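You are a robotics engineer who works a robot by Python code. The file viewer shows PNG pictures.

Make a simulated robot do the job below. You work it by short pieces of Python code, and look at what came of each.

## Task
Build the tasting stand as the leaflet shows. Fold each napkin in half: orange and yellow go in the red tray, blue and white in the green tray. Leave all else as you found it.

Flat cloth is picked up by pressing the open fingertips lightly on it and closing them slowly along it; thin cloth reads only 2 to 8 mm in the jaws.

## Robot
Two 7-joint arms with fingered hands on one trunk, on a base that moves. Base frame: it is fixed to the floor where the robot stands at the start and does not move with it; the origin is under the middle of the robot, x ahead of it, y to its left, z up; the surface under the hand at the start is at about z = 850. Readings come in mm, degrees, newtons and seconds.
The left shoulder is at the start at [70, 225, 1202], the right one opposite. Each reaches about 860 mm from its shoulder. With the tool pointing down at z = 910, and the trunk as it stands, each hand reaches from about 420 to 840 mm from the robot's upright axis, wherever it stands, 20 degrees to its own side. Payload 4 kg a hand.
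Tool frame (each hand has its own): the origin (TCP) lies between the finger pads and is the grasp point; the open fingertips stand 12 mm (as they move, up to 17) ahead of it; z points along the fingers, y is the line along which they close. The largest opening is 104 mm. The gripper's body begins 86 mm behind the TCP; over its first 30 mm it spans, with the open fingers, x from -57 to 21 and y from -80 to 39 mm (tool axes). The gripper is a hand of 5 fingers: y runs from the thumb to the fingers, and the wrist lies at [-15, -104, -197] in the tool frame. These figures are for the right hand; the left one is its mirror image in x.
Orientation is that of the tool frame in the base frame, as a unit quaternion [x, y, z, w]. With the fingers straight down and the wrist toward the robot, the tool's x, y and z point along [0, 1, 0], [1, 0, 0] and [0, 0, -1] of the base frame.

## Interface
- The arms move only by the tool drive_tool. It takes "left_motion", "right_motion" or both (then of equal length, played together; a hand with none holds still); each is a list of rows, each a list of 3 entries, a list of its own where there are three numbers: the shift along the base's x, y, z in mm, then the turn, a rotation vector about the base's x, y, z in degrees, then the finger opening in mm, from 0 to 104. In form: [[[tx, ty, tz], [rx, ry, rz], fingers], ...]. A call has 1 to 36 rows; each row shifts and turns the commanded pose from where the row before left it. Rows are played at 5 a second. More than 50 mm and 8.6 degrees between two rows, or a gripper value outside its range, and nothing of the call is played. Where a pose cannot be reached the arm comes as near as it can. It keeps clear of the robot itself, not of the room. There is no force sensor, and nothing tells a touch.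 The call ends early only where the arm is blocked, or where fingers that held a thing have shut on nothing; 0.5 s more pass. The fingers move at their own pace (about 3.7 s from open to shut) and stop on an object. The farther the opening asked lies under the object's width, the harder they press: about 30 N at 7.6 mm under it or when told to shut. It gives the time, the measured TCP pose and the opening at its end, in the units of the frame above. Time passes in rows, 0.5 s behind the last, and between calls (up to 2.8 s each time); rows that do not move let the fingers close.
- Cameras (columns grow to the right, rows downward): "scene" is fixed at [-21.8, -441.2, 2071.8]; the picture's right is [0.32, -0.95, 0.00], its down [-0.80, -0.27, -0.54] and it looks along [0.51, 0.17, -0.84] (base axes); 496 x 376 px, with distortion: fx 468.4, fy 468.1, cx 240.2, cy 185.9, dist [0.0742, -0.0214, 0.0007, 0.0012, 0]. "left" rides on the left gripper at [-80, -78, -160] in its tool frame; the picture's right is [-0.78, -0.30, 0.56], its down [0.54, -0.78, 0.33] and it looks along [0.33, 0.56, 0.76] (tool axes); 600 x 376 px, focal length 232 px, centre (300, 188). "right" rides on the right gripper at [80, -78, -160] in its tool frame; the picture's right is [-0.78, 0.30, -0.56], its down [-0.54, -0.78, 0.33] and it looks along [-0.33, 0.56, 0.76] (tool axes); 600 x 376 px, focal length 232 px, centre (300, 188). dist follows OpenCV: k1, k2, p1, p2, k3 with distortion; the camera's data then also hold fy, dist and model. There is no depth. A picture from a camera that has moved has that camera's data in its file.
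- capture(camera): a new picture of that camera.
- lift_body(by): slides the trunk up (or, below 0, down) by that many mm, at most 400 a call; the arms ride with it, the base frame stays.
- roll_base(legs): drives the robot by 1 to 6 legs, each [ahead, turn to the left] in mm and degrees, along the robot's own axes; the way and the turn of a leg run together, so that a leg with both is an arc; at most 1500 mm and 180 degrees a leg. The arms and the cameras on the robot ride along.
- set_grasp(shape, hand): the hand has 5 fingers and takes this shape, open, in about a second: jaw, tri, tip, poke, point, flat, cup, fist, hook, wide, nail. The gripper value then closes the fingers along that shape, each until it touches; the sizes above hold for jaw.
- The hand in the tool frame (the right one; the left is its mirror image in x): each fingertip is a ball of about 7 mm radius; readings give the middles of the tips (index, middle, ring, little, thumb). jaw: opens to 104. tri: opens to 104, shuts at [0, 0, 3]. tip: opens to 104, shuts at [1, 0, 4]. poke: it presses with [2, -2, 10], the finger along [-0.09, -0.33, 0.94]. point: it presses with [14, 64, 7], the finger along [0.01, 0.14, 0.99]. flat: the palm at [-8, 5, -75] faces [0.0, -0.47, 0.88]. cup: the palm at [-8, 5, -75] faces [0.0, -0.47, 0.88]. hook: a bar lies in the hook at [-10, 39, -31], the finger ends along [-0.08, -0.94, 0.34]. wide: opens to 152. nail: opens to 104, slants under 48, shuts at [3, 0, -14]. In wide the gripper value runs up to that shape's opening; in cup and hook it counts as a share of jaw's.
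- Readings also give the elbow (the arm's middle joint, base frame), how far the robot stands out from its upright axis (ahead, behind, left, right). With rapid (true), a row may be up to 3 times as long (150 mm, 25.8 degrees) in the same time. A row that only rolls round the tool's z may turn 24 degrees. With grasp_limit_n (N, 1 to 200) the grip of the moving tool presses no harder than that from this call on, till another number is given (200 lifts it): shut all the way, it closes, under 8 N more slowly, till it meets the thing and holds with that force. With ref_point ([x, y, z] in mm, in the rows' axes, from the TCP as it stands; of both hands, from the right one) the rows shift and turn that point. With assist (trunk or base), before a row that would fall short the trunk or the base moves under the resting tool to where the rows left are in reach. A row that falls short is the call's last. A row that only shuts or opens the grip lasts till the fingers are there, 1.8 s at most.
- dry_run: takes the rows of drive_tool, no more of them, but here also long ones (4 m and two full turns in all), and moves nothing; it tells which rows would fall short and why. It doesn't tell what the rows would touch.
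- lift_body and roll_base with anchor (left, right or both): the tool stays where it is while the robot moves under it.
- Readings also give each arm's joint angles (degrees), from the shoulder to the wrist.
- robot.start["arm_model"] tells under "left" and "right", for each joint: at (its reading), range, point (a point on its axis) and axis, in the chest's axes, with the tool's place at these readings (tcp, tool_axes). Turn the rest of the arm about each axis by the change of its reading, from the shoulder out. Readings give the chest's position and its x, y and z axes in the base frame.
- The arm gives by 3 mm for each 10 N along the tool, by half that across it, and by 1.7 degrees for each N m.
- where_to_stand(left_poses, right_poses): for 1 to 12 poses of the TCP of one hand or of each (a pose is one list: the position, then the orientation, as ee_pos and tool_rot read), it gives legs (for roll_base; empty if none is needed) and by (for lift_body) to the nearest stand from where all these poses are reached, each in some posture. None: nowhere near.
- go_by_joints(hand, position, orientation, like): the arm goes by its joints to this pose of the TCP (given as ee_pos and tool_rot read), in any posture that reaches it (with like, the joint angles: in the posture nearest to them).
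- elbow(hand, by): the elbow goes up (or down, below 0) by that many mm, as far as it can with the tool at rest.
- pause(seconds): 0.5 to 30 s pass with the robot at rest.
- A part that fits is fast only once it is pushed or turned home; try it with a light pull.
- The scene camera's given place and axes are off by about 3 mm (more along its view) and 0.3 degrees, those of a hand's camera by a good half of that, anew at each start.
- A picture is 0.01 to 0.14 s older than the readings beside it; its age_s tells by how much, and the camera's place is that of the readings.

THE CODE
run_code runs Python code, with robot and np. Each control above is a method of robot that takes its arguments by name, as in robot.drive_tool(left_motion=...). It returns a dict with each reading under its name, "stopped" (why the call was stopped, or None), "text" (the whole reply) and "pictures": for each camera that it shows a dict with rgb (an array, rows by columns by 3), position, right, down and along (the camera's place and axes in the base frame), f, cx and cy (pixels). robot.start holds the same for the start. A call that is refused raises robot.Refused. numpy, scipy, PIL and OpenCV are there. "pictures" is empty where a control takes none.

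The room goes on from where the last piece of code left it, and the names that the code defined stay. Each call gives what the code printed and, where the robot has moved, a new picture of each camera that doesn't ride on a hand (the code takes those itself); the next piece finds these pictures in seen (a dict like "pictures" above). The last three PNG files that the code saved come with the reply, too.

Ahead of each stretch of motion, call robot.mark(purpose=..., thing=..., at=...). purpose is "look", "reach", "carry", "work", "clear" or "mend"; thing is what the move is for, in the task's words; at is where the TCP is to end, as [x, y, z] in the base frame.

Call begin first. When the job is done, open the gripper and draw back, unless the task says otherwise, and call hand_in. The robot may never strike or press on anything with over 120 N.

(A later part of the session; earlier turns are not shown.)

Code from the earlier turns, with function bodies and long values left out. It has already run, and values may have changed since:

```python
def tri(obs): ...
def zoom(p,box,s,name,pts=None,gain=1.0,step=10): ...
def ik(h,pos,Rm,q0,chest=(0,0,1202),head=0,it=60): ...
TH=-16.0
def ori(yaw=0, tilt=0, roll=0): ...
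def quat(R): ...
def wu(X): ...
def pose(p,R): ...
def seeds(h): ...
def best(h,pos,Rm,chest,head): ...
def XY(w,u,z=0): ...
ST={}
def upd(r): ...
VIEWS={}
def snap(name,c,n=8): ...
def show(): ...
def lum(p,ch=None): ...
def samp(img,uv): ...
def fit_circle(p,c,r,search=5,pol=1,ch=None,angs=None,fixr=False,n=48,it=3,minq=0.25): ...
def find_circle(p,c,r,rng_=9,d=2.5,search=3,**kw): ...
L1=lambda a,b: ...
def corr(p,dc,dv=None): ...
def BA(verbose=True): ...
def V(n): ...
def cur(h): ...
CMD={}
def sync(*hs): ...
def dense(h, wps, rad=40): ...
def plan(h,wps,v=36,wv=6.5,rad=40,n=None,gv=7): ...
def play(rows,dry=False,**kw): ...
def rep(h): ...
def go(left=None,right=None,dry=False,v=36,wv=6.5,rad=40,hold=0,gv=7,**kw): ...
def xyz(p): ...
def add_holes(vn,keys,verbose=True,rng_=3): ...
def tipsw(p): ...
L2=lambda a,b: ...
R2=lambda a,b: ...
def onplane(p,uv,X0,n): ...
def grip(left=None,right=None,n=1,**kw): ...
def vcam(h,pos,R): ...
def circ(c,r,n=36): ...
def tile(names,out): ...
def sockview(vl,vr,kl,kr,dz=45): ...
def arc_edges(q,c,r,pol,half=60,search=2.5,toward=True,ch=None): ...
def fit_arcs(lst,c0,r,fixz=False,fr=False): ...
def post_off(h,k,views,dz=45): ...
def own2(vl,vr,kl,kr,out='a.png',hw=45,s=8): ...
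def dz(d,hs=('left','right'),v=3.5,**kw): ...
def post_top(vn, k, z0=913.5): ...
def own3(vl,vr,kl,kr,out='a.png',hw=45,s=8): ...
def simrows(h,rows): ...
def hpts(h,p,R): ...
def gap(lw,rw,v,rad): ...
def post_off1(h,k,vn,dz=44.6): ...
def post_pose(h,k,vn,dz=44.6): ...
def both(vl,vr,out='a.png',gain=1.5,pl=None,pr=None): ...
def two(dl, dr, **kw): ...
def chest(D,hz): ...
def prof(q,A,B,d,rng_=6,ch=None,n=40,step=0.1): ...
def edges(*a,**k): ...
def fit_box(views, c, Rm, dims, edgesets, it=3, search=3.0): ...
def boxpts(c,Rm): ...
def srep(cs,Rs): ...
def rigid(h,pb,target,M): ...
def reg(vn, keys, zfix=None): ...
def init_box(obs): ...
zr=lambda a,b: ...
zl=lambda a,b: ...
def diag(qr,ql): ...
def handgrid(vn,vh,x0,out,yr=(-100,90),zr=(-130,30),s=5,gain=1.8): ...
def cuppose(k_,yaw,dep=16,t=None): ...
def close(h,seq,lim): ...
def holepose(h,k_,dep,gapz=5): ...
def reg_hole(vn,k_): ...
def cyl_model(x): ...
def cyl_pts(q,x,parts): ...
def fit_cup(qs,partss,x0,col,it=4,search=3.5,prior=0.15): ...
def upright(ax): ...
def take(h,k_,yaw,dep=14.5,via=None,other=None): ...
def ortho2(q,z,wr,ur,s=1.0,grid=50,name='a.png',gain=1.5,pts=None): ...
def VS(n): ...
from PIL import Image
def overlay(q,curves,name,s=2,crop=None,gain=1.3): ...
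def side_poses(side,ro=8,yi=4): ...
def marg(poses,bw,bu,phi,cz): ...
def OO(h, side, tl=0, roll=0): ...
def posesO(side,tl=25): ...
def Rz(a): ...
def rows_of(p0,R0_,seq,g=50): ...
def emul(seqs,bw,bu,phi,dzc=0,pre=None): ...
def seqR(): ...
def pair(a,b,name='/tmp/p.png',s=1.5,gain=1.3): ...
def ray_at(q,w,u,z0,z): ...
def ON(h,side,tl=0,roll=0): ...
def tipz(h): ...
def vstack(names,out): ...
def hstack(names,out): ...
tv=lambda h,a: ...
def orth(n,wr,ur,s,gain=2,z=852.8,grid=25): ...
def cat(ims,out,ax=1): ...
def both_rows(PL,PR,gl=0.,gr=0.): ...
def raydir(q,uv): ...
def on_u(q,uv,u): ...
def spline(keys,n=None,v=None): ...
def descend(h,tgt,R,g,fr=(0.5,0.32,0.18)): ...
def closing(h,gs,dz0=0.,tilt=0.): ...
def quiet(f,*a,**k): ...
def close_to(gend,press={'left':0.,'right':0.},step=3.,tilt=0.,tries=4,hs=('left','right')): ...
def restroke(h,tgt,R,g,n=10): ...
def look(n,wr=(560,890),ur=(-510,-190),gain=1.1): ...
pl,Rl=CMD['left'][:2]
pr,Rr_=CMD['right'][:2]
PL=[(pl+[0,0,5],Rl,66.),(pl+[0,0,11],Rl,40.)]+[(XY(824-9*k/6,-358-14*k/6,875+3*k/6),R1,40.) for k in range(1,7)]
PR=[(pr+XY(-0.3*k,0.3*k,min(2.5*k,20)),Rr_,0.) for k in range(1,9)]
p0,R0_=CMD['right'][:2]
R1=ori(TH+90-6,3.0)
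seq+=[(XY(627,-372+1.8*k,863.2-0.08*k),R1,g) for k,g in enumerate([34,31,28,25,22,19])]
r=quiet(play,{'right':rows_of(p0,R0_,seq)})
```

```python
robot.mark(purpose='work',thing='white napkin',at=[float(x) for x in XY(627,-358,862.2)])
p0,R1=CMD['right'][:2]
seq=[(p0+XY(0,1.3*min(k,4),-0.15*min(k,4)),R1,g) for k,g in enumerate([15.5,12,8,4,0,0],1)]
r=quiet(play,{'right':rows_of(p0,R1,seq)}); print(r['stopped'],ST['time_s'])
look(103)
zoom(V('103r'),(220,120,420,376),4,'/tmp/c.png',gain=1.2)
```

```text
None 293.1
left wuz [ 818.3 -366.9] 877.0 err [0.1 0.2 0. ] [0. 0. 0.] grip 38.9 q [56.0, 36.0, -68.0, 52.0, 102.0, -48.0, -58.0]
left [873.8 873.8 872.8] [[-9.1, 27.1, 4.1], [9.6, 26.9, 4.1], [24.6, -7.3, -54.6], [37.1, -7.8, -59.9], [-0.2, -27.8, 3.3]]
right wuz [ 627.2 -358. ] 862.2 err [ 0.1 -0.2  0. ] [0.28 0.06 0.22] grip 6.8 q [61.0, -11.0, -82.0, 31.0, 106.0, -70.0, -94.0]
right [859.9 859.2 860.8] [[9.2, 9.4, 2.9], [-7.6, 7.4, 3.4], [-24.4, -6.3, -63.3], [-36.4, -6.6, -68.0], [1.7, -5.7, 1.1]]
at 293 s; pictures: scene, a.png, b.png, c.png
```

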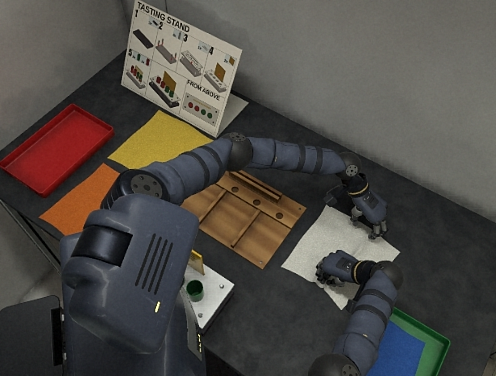

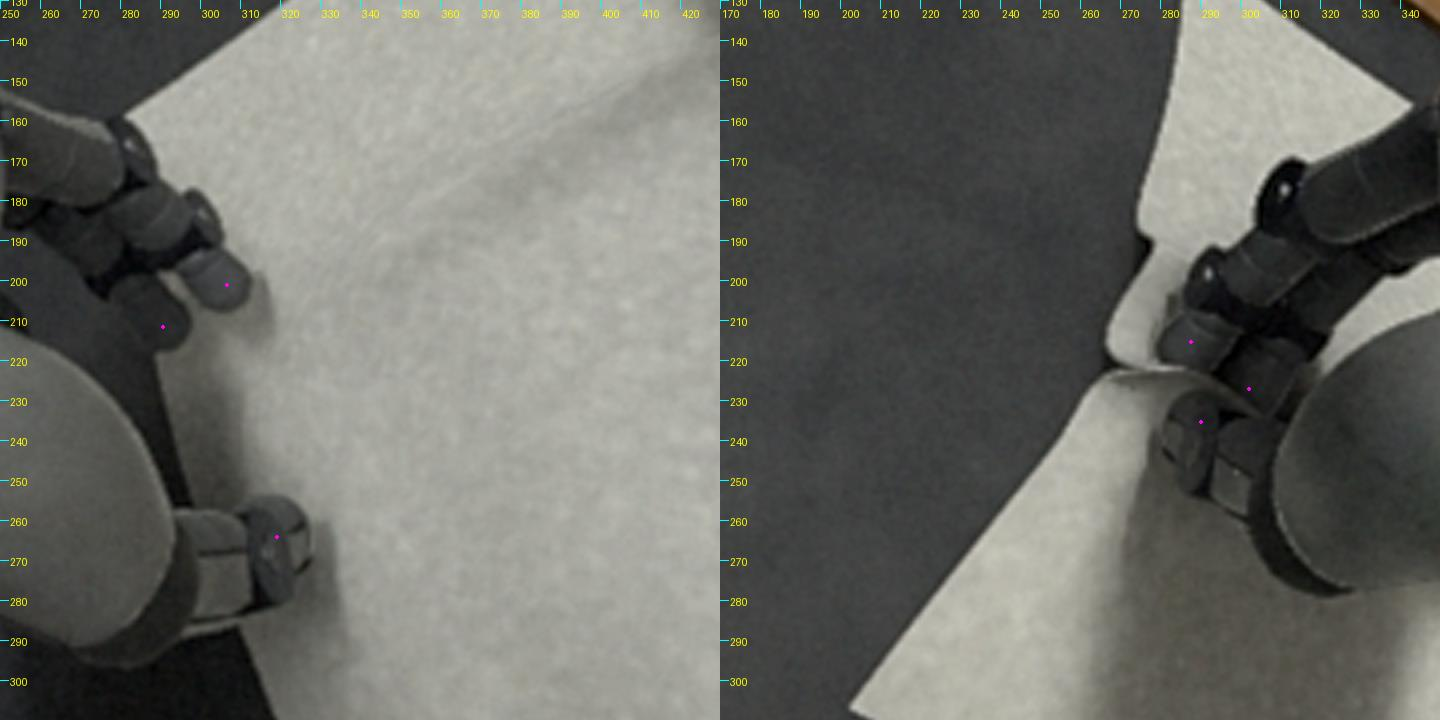

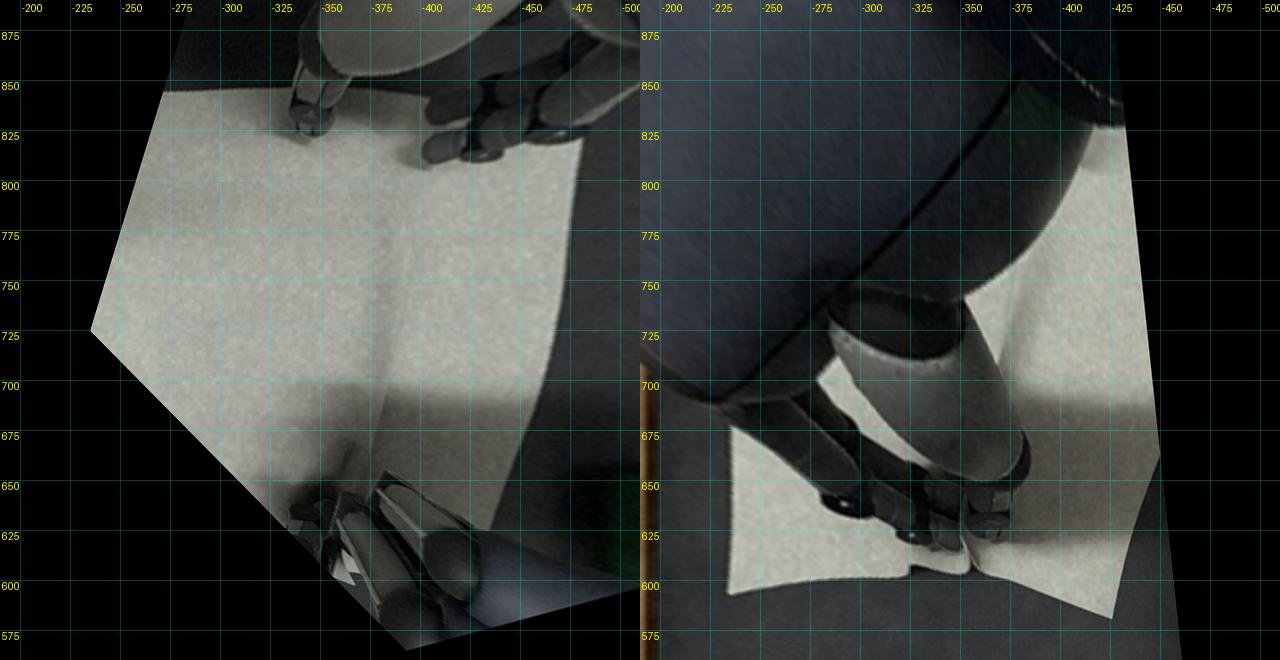

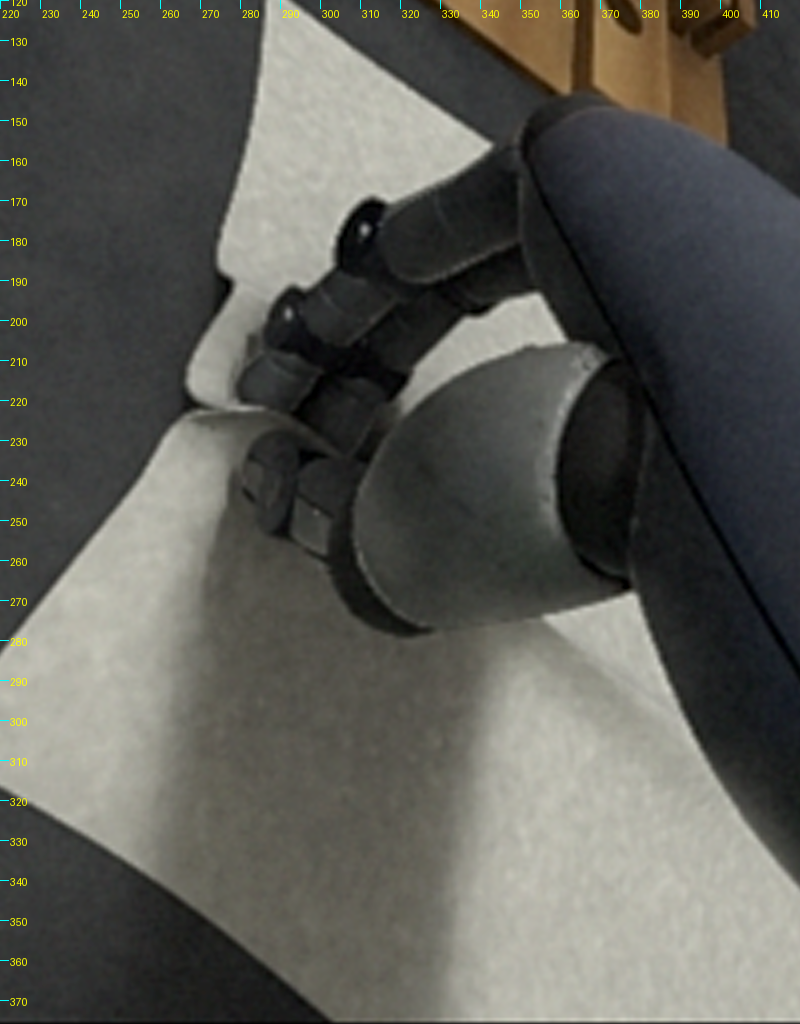

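```python
robot.mark(purpose='work',thing='white napkin',at=[float(x) for x in XY(814,-384,862)])
pl,Rl=CMD['left'][:2]; pr,Rr_=CMD['right'][:2]
R1=ori(TH-90-6,3.0)
PL=[(XY(816,-372,876),R1,34.),(XY(814,-375,875),R1,34.),(XY(814,-375,873),R1,34.),(XY(814,-375,871),R1,34.),(XY(814,-375,867),R1,34.),(XY(814,-375,863.1),R1,34.)]
PL+=[(XY(814,-375-1.5*k,863.1-0.15*k),R1,g) for k,g in enumerate([34,31,28,25,22,19])]
PR=[(pr+XY(0,0,min(3*k,14)),Rr_,0.) for k in range(1,len(PL)+1)]
r=quiet(play,both_rows(PL,PR)); print(r['stopped'],ST['time_s'])
look(104)
zoom(V('104l'),(250,20,600,330),3,'/tmp/c.png',gain=1.2)
```

```text
None 296.0
left wuz [ 814.1 -382.3] 862.8 err [0.2 0.2 0.4] [-0.1  -0.33 -0.03] grip 20.4 q [55.0, 32.0, -67.0, 47.0, 103.0, -48.0, -62.0]
left [858.6 859.3 859.8] [[-8.6, 16.9, 5.0], [9.5, 15.5, 4.4], [24.6, -7.3, -54.6], [36.5, -8.2, -62.2], [-0.6, -15.6, 2.2]]
right wuz [ 627.6 -357.9] 876.1 err [ 0.5 -0.2 -0.1] [0.28 0.06 0.22] grip 6.6 q [62.0, -9.0, -82.0, 35.0, 105.0, -71.0, -92.0]
right [873.8 873.1 875. ] [[9.2, 9.4, 2.9], [-7.6, 7.4, 3.4], [-25.1, -4.7, -65.7], [-36.6, -5.7, -70.4], [0.2, -4.3, 0.9]]
at 297 s; pictures: scene, a.png, b.png, c.png
```

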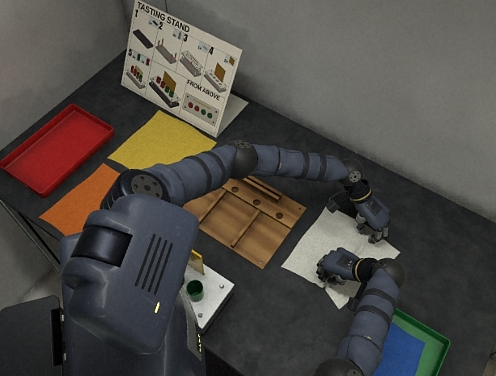

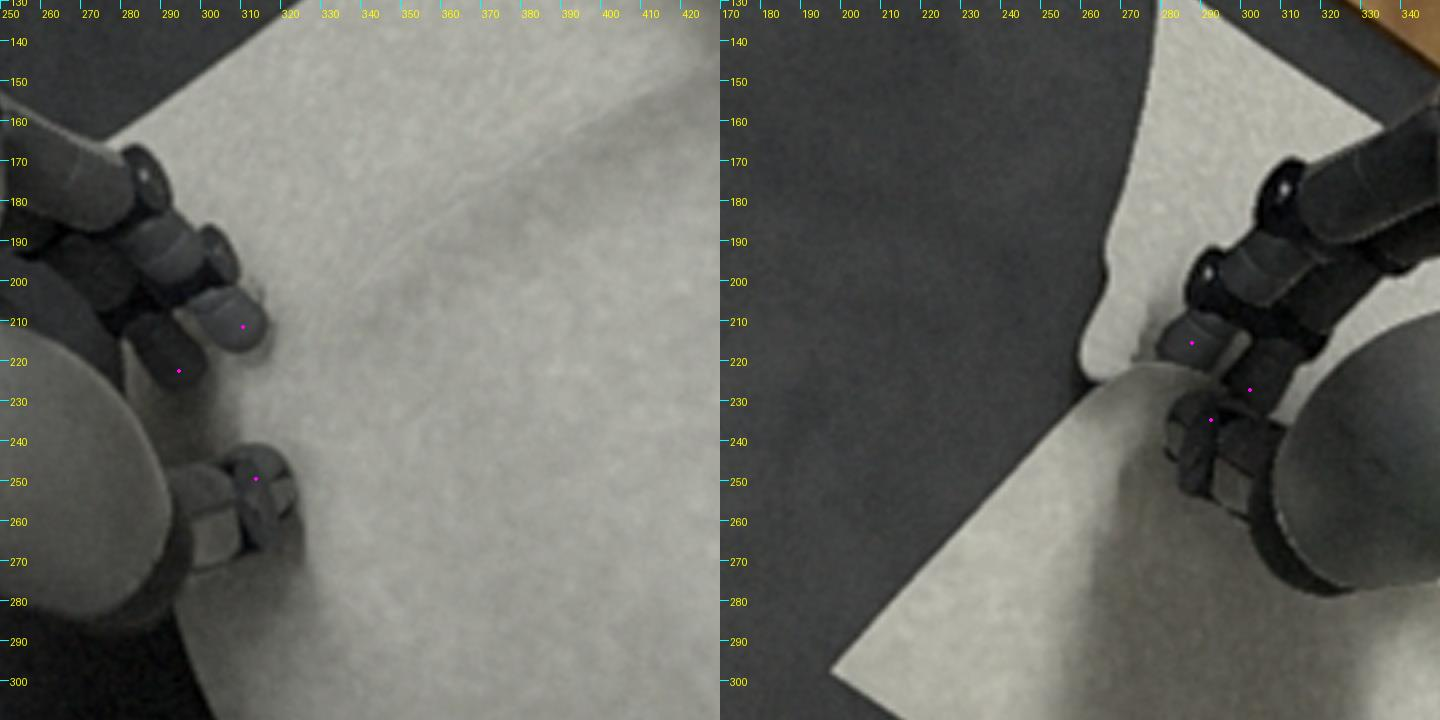

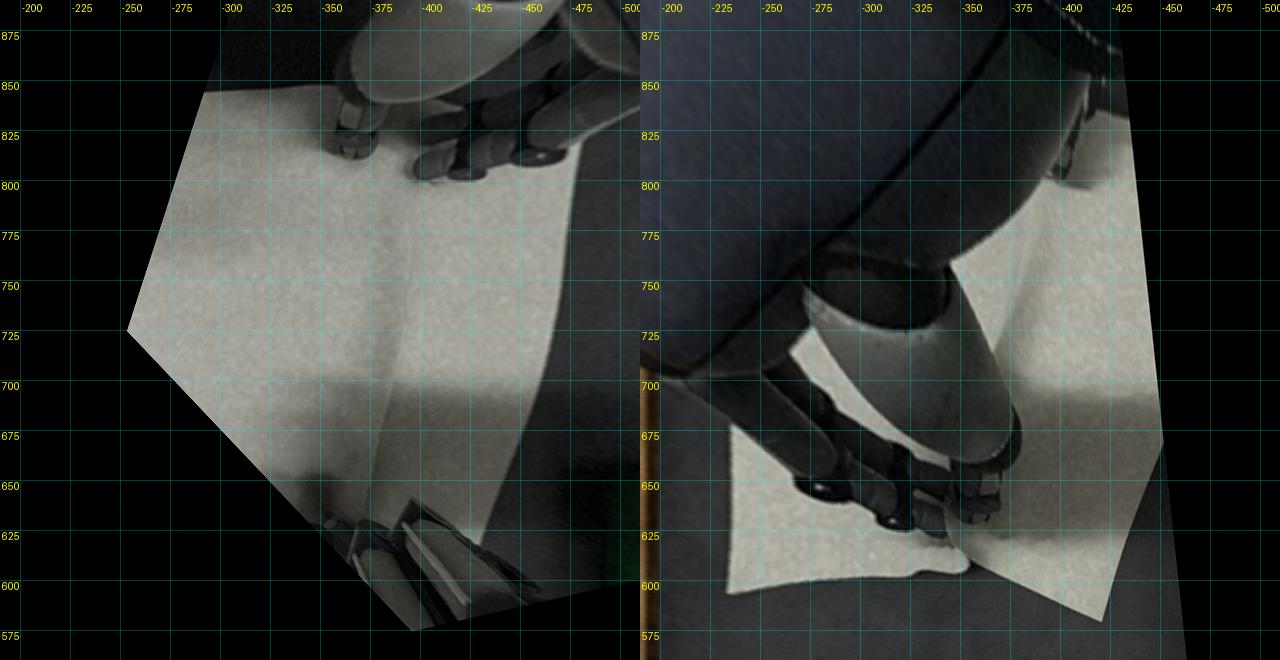

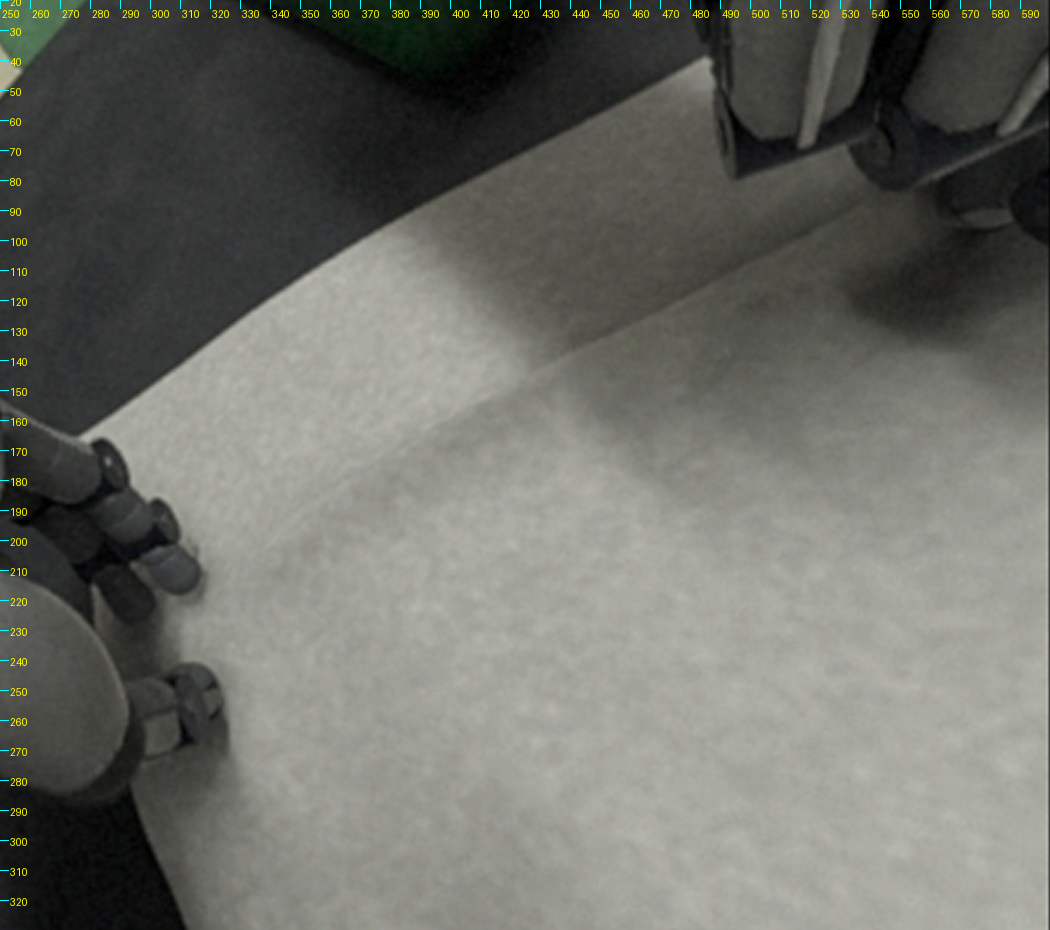

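```python
robot.mark(purpose='work',thing='white napkin',at=[float(x) for x in XY(813,-396,862.4)])
s_before=seen['scene']['rgb'].copy()
pl,Rl=CMD['left'][:2]
R1=ori(TH-90-6,7.0)
PL=[(pl+XY(0,0,0.0),R1,19.)]+[(pl+XY(-0.25*k,-2.4*k,0.0),R1,19.) for k in range(1,7)]
r=quiet(play,{'left':rows_of(pl,Rl,PL)}); print(r['stopped'],ST['time_s'])
look(105)
snap('105s','scene',4)
a=Image.fromarray(s_before[190:330,270:410]).resize((700,700),Image.LANCZOS); b=Image.fromarray(VIEWS['105s']['rgb'].astype(np.uint8)[190:330,270:410]).resize((700,700),Image.LANCZOS)
cat([a,b],'/tmp/c.png',1)
```

```text
None 298.9
left wuz [ 813.1 -395.3] 864.2 err [1.  1.4 1.9] [ 0.43 -0.16  0.05] grip 19.0 q [54.0, 30.0, -64.0, 44.0, 105.0, -47.0, -67.0]
left [861.2 861.6 860.6] [[-8.6, 16.9, 5.0], [9.5, 15.5, 4.4], [24.6, -7.3, -54.6], [37.5, -8.3, -61.3], [0.8, -15.2, 1.9]]
right wuz [ 626.9 -357.7] 876.5 err [-0.1  0.2  0.3] [ 0.14 -0.03  0.21] grip 6.6 q [62.0, -9.0, -82.0, 35.0, 105.0, -71.0, -92.0]
right [874.1 873.5 875.4] [[9.2, 9.4, 2.9], [-7.6, 7.4, 3.4], [-25.1, -4.7, -65.7], [-36.6, -5.7, -70.4], [0.2, -4.3, 0.9]]
at 299 s; pictures: scene, a.png, b.png, c.png
```

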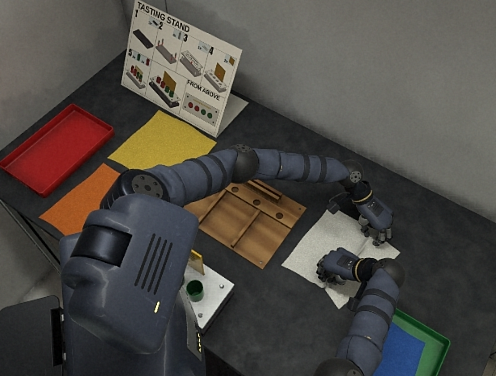

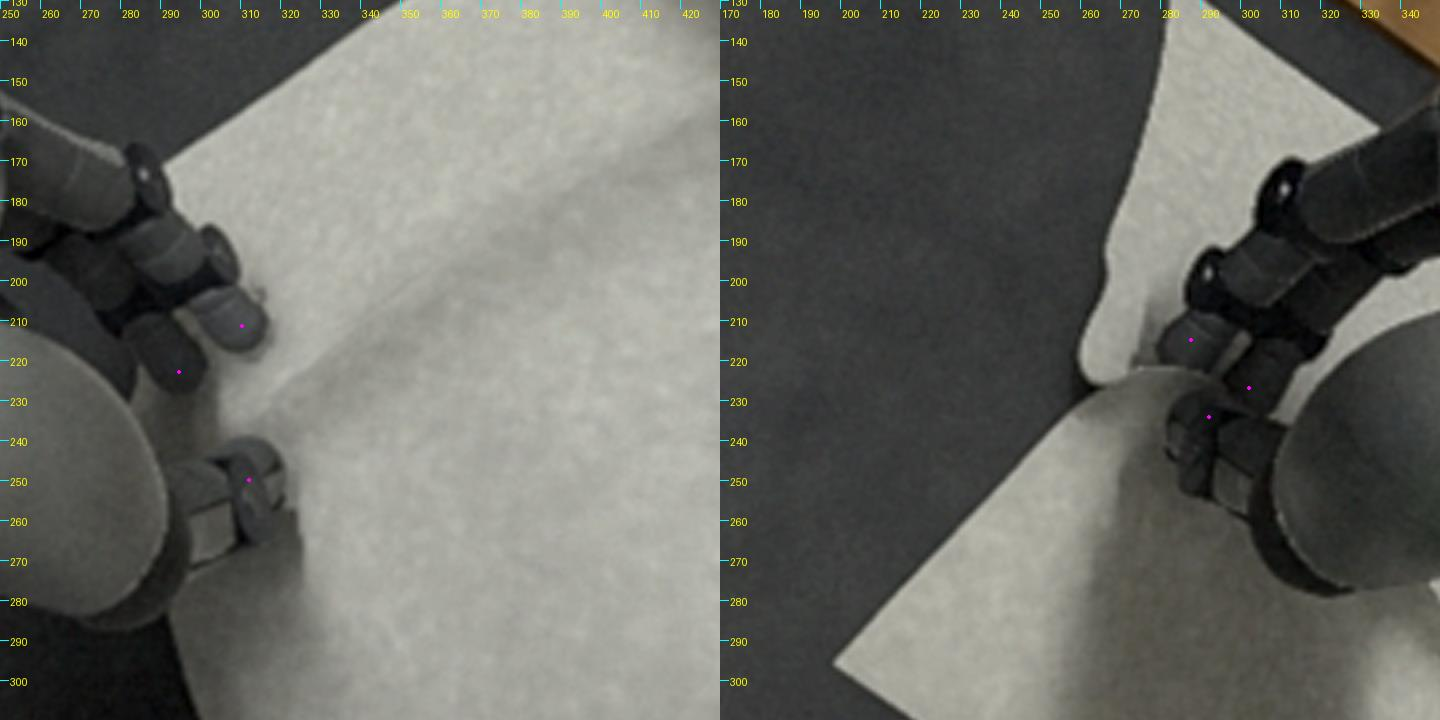

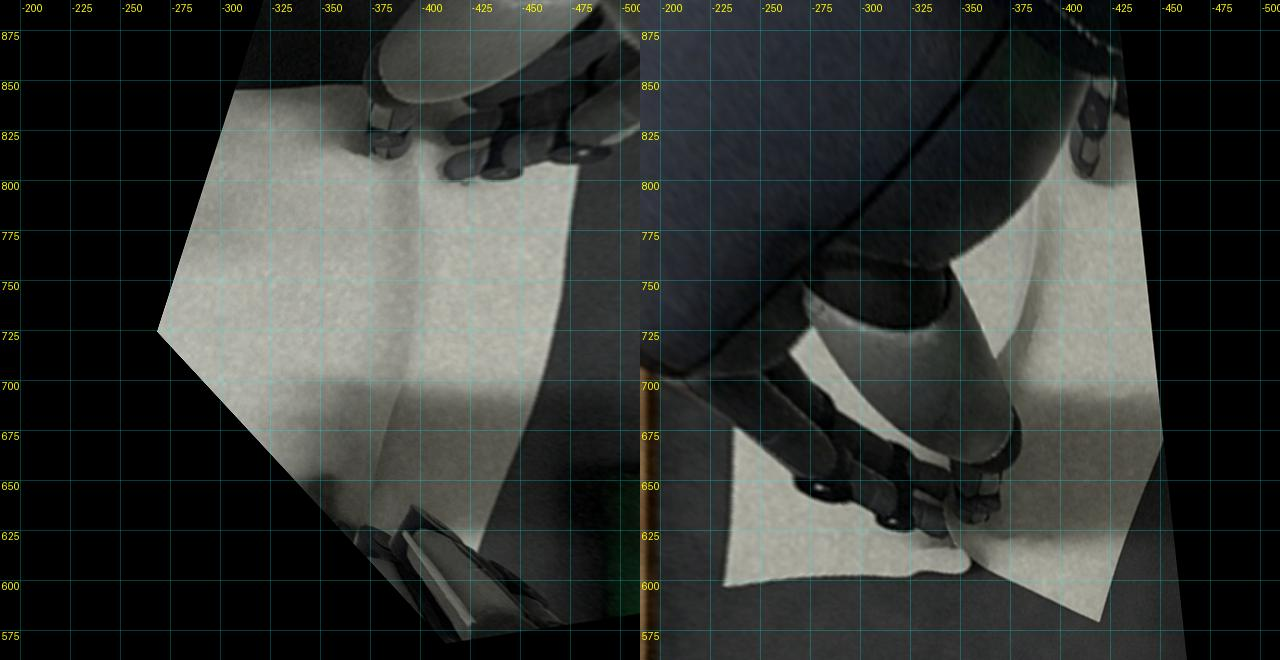

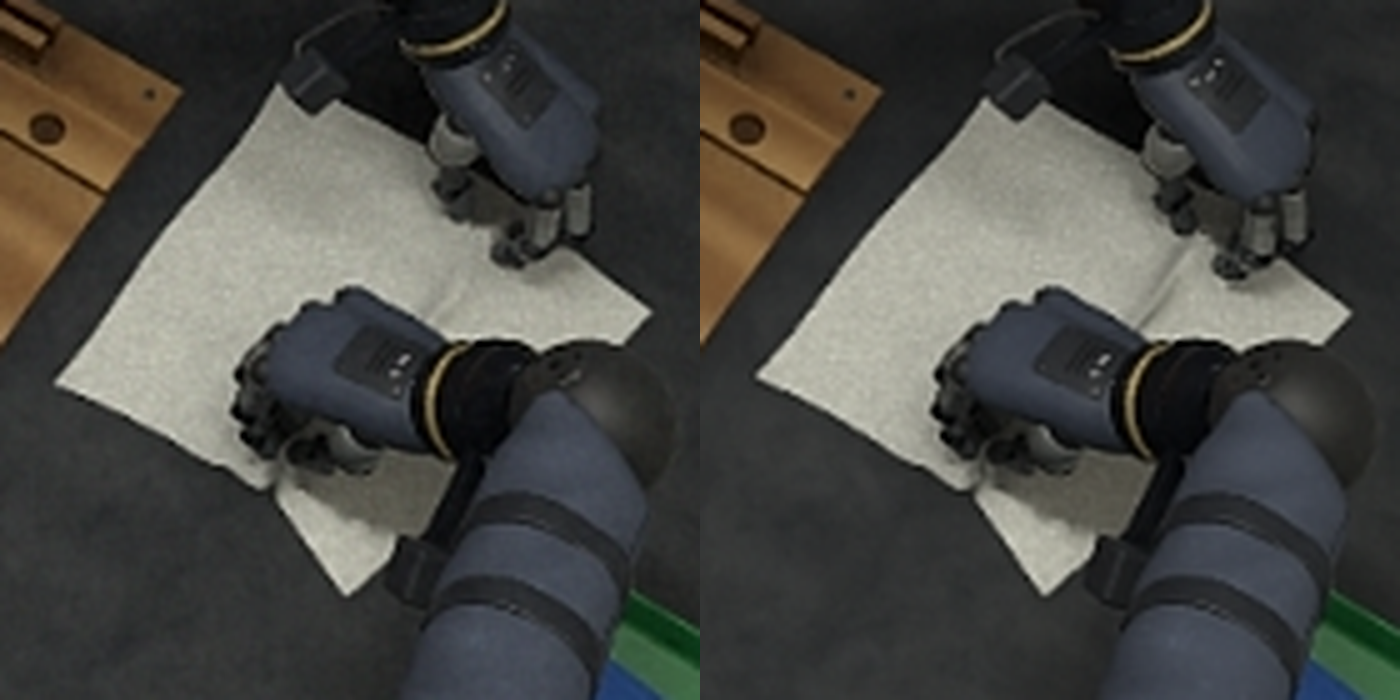

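```python
robot.mark(purpose='work',thing='white napkin',at=[float(x) for x in XY(812.5,-397,862.2)])
pl,Rl=CMD['left'][:2]
PL=[(pl+XY(0,0,0.2-0.08*k),ori(TH-90-6,7.0-0.5*min(k,4)),g) for k,g in enumerate([15.5,12,8,4,0,0],1)]
r=quiet(play,{'left':rows_of(pl,Rl,PL)}); print(r['stopped'],ST['time_s'])
look(106)
```

```text
None 301.3
left wuz [ 811.8 -396.6] 862.6 err [-0.6  0.5  0.5] [-0.36  0.03 -0.03] grip 3.4 q [55.0, 30.0, -65.0, 44.0, 104.0, -47.0, -65.0]
left [859.6 861.2 863.6] [[-9.5, 10.7, 4.0], [9.6, 2.6, 1.7], [25.2, -4.9, -65.0], [37.0, -5.9, -69.8], [-2.6, 1.7, -0.8]]
right wuz [ 627.  -357.9] 876.4 err [ 0.  -0.1  0.2] [0.17 0.08 0.22] grip 6.6 q [62.0, -9.0, -82.0, 35.0, 105.0, -71.0, -92.0]
right [874.  873.4 875.3] [[9.2, 9.4, 2.9], [-7.6, 7.4, 3.4], [-25.1, -4.7, -65.7], [-36.6, -5.7, -70.4], [0.2, -4.3, 0.9]]
at 302 s; pictures: scene, a.png, b.png
```

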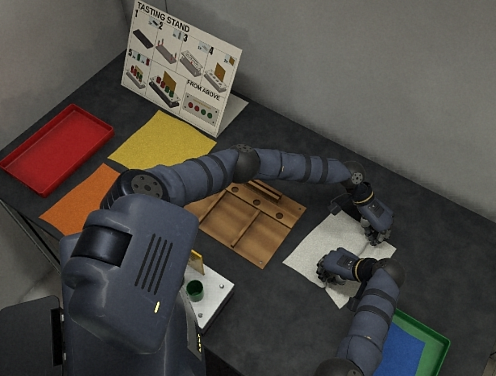

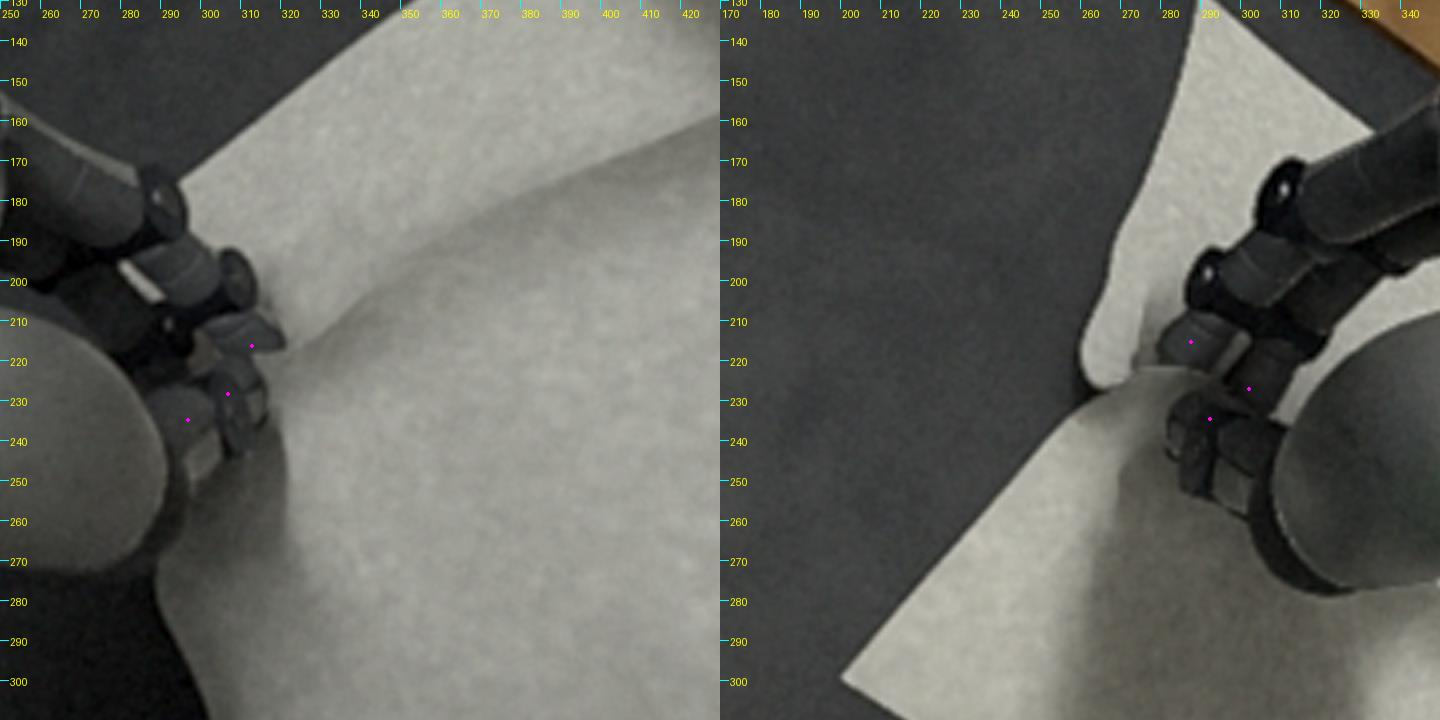

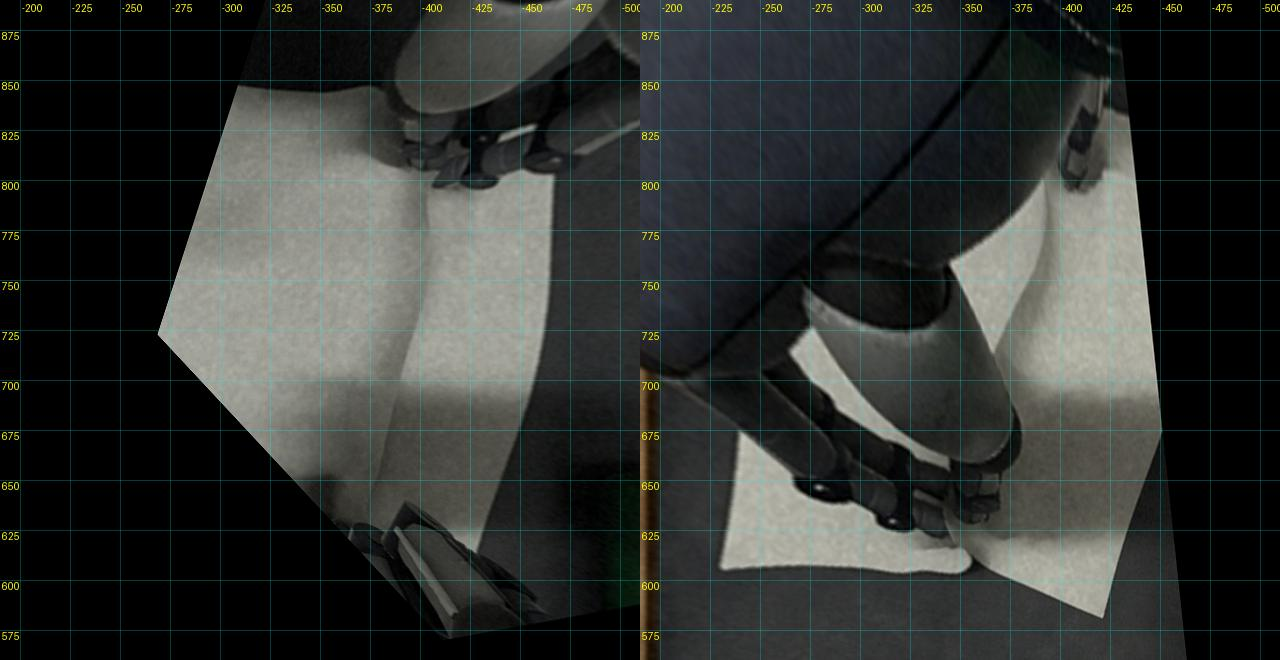

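```python
sync()
robot.mark(purpose='work',thing='white napkin',at=[float(x) for x in XY(745,-400,1035)])
zs=[868,875,884,896,911,929,949,970,990,1008,1023,1035]
PL=[];PR=[]
c0=np.array([(811.8+627)/2,(-396.6-357.9)/2]); a0=np.degrees(np.arctan2(-38.7,184.8))
for z in zs:
    f=np.clip((z-885)/150,0,1); g=f*f*(3-2*f)
    c=c0+np.array([-70,-22])*g; a=np.radians(a0*(1-g)); d=np.array([np.cos(a),np.sin(a)])*(188.8+1.2*g)/2
    PL.append((XY(*(c+d),z),ori(TH-90-6*(1-g),5+3*g))); PR.append((XY(*(c-d),max(z,876.4)),ori(TH+90-6*(1-g),3-2*g)))
rows=both_rows(PL,PR)
r=quiet(play,rows,dry=True); print(r['text'][:60])
if 'every row' in r['text']:
    r=play(rows)
    snap('107l','left',4);snap('107r','right',4);snap('107s','scene',4); pair('107l','107r',gain=1.1)
    Image.fromarray(VIEWS['107s']['rgb'].astype(np.uint8)[190:350,270:430]).resize((800,800),Image.LANCZOS).save('/tmp/c.png')
```

```text
every row is in reach
left fingertips at the last pose, as n
left wuz [ 744.8 -399.3] 1035.1 err [ 0.4 -0.1  0.1] [0.49 0.1  0.2 ] grip 0.0 q [67.0, 49.0, -72.0, 89.0, 87.0, -46.0, -17.0]
right wuz [ 554.3 -399.6] 1035.1 err [-0.2 -0.3  0.1] [-0.12 -0.31 -0.1 ] grip 6.6 q [74.0, 14.0, -80.0, 77.0, 109.0, -78.0, -71.0]
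at 311 s; pictures: scene, p.png, c.png
```

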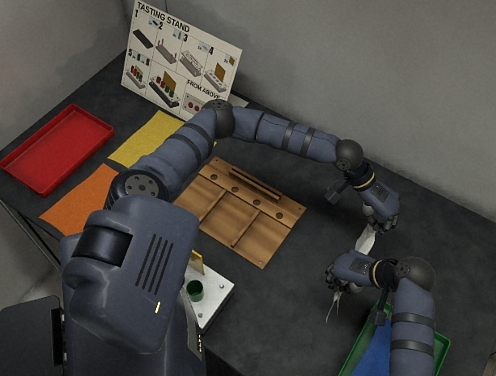

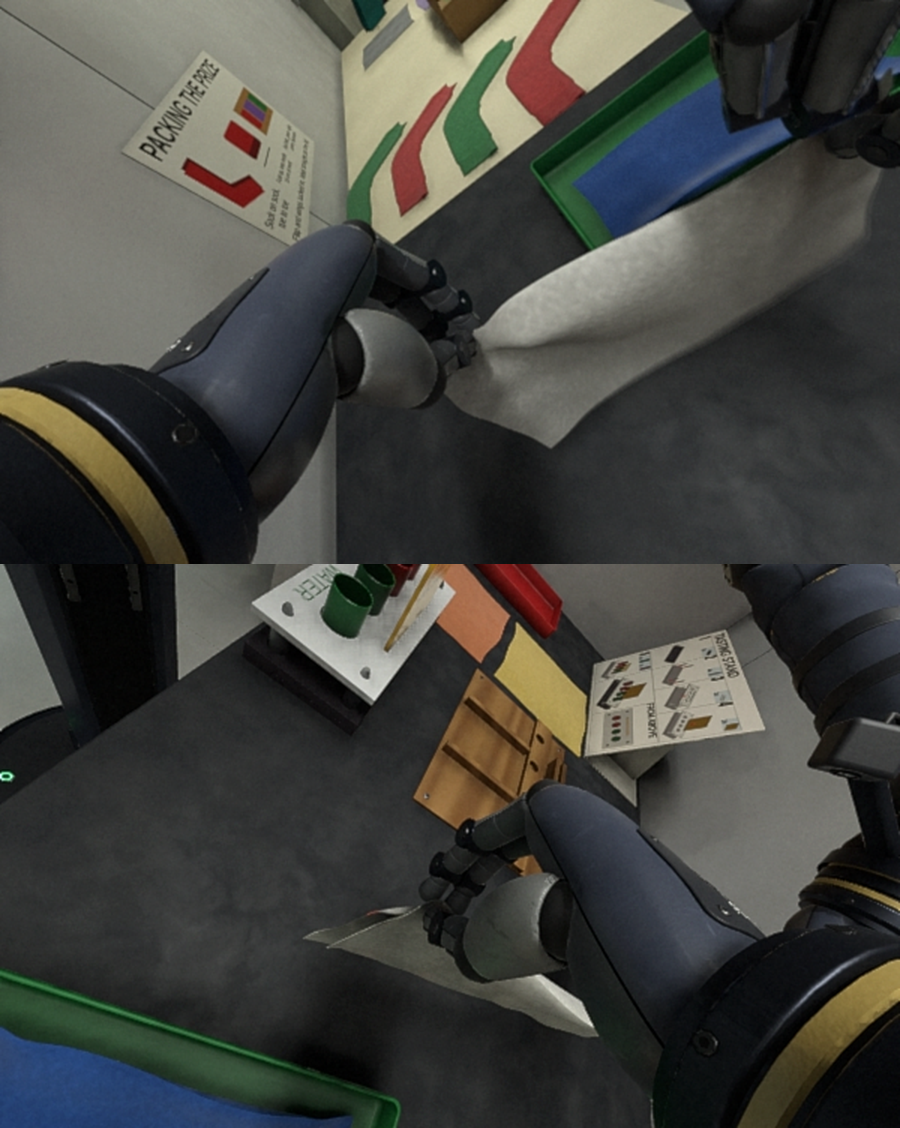

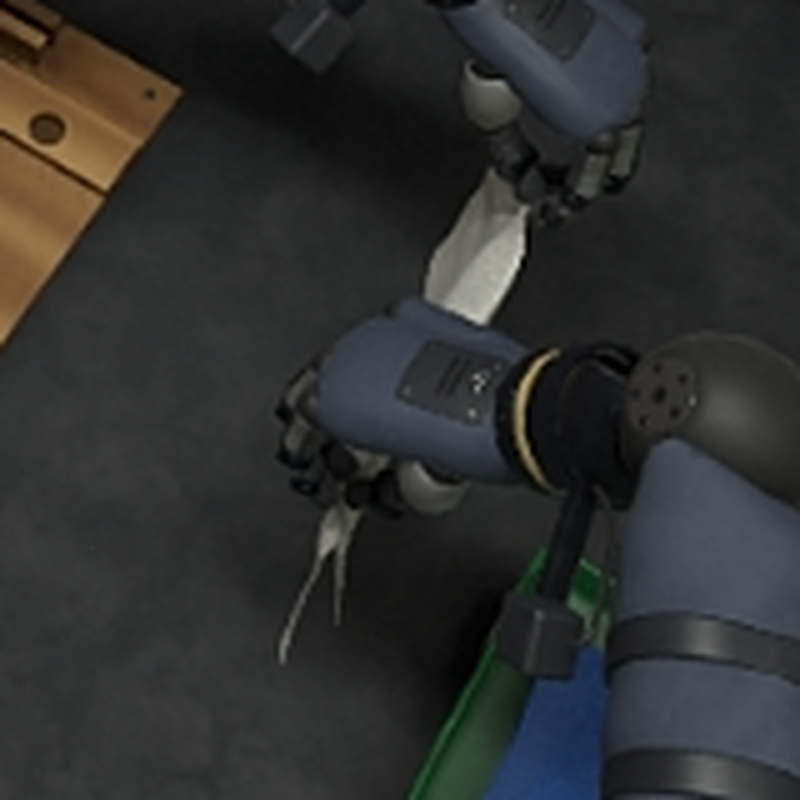

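```python
def T3(obs):
    X,res=tri(obs); return np.round(wu(X),1),round(X[2],1),np.round(res,1)
S_=VS('107s'); L_=V('107l'); R_=V('107r')
print('near long',T3([(R_,(202,249.3)),(S_,(326.1,322.1))]), T3([(R_,(202,249.3)),(L_,(578.5,157))]))
print('near short',T3([(R_,(218,256)),(S_,(337.1,314.7))]))
for u in(-380,-390,-400): print('far long',on_u(L_,(368,298.7),u),'far short?',on_u(R_,(398,315),u-20))
zoom(R_,(190,200,420,340),5,'/tmp/a.png',gain=1.6)
zoom(L_,(270,60,600,310),4,'/tmp/b.png',gain=1.6)
print(ST['left_fingertips'],ST['right_fingertips'])
```

```text
near long (array([ 519.3, -409.8]), np.float64(882.7), array([ 0.1, -0. ,  0. ,  0.1])) (array([ 516.4, -409.7]), np.float64(889.5), array([-0.6, -2. , -1.1, -0.2]))
near short (array([ 526.3, -424.1]), np.float64(950.0), array([ 0. , -0. ,  0. ,  0.1]))
far long [ 786.3 -380.   824.9] far short? [ 784.9 -400.   965.1]
far long [ 801.9 -390.   778.5] far short? [ 745.4 -410.   993.9]
far long [ 817.6 -400.   732.2] far short? [ 705.9 -420.  1022.6]
[[-9.8, 9.0, 4.7], [9.2, 1.5, 0.8], [25.2, -4.0, -65.8], [37.1, -5.8, -71.0], [-3.4, 0.3, -0.7]] [[9.2, 9.4, 2.9], [-7.6, 7.4, 3.4], [-25.1, -4.7, -65.7], [-36.6, -5.7, -70.4], [0.2, -4.3, 0.9]]
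at 311 s; pictures: a.png, b.png
```

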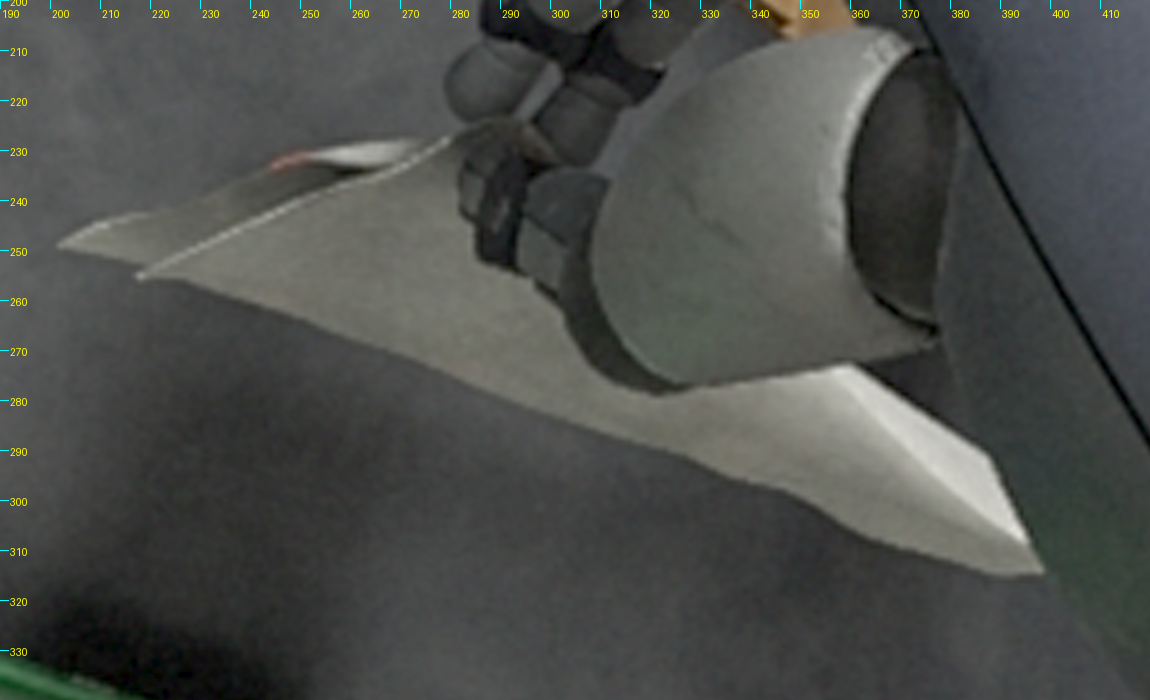

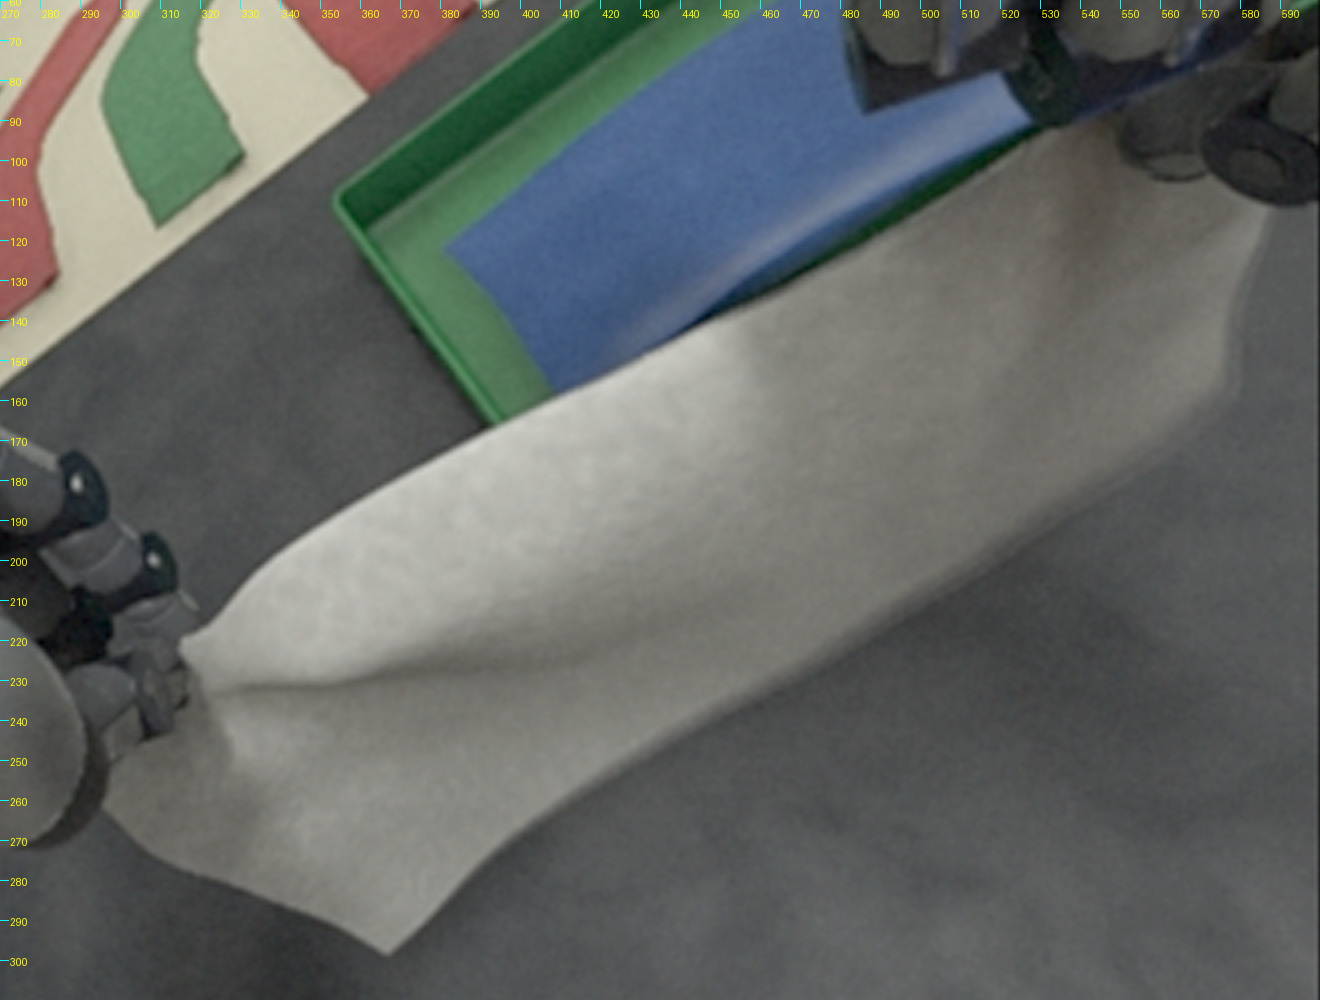

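```python
keys=[[0,-399.5,1035,8,1,12],[-25,-440,1046,11,1,30],[-90,-545,1052,18,1,38],[-138,-635,1044,24,1,26],[-144,-664,1024,26,1,13],[-144,-657,1008,25,1,12],[-144,-632,988,22,1,14],[-144,-616,972,20,1,11],[-144,-624,958,20,1,7]]
S=spline(keys); print(len(S))
PL=[(XY(744.6+s[0],s[1],s[2]),ori(TH-90,s[3])) for s in S]
PR=[(XY(554.4+s[0],s[1],s[2]),ori(TH+90,s[4])) for s in S]
rows=both_rows(PL,PR)
r=quiet(play,rows,dry=True); print(r['text'][:300])
if 'every row' in r['text']:
    robot.mark(purpose='carry',thing='white napkin',at=[float(x) for x in PL[-1][0]])
    r=play(rows)
    snap('108l','left',1);snap('108r','right',1); pair('108l','108r',gain=1.2)
    cat([orth('108l',(320,690),(-720,-460),2,z=860,gain=1.3),orth('108r',(320,690),(-720,-460),2,z=860,gain=1.3)],'/tmp/b.png',1)
```

```text
19
every row is in reach
left fingertips at the last pose, as now bent (base frame): [[393.0, -772.0, 957.0], [414.0, -770.0, 957.0], [437.0, -747.0, 1018.0], [449.0, -747.0, 1022.0], [403.0, -765.0, 958.0]]
right fingertips at the last pose, as now bent (base frame): [[216.0, -702.0, 955.0], [232.0, -
left wuz [ 600.8 -624.3] 957.2 err [ 0.1 -0.3 -0.8] [0.14 0.1  0.11] grip 0.0 q [60.0, 13.0, -77.0, 68.0, 56.0, -27.0, 6.0]
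right wuz [ 410.4 -624.6] 957.6 err [-0.2 -0.6 -0.4] [ 0.03 -0.09 -0.21] grip 6.6 q [66.0, 41.0, -79.0, 73.0, 112.0, -87.0, -102.0]
at 319 s; pictures: scene, p.png, b.png
```

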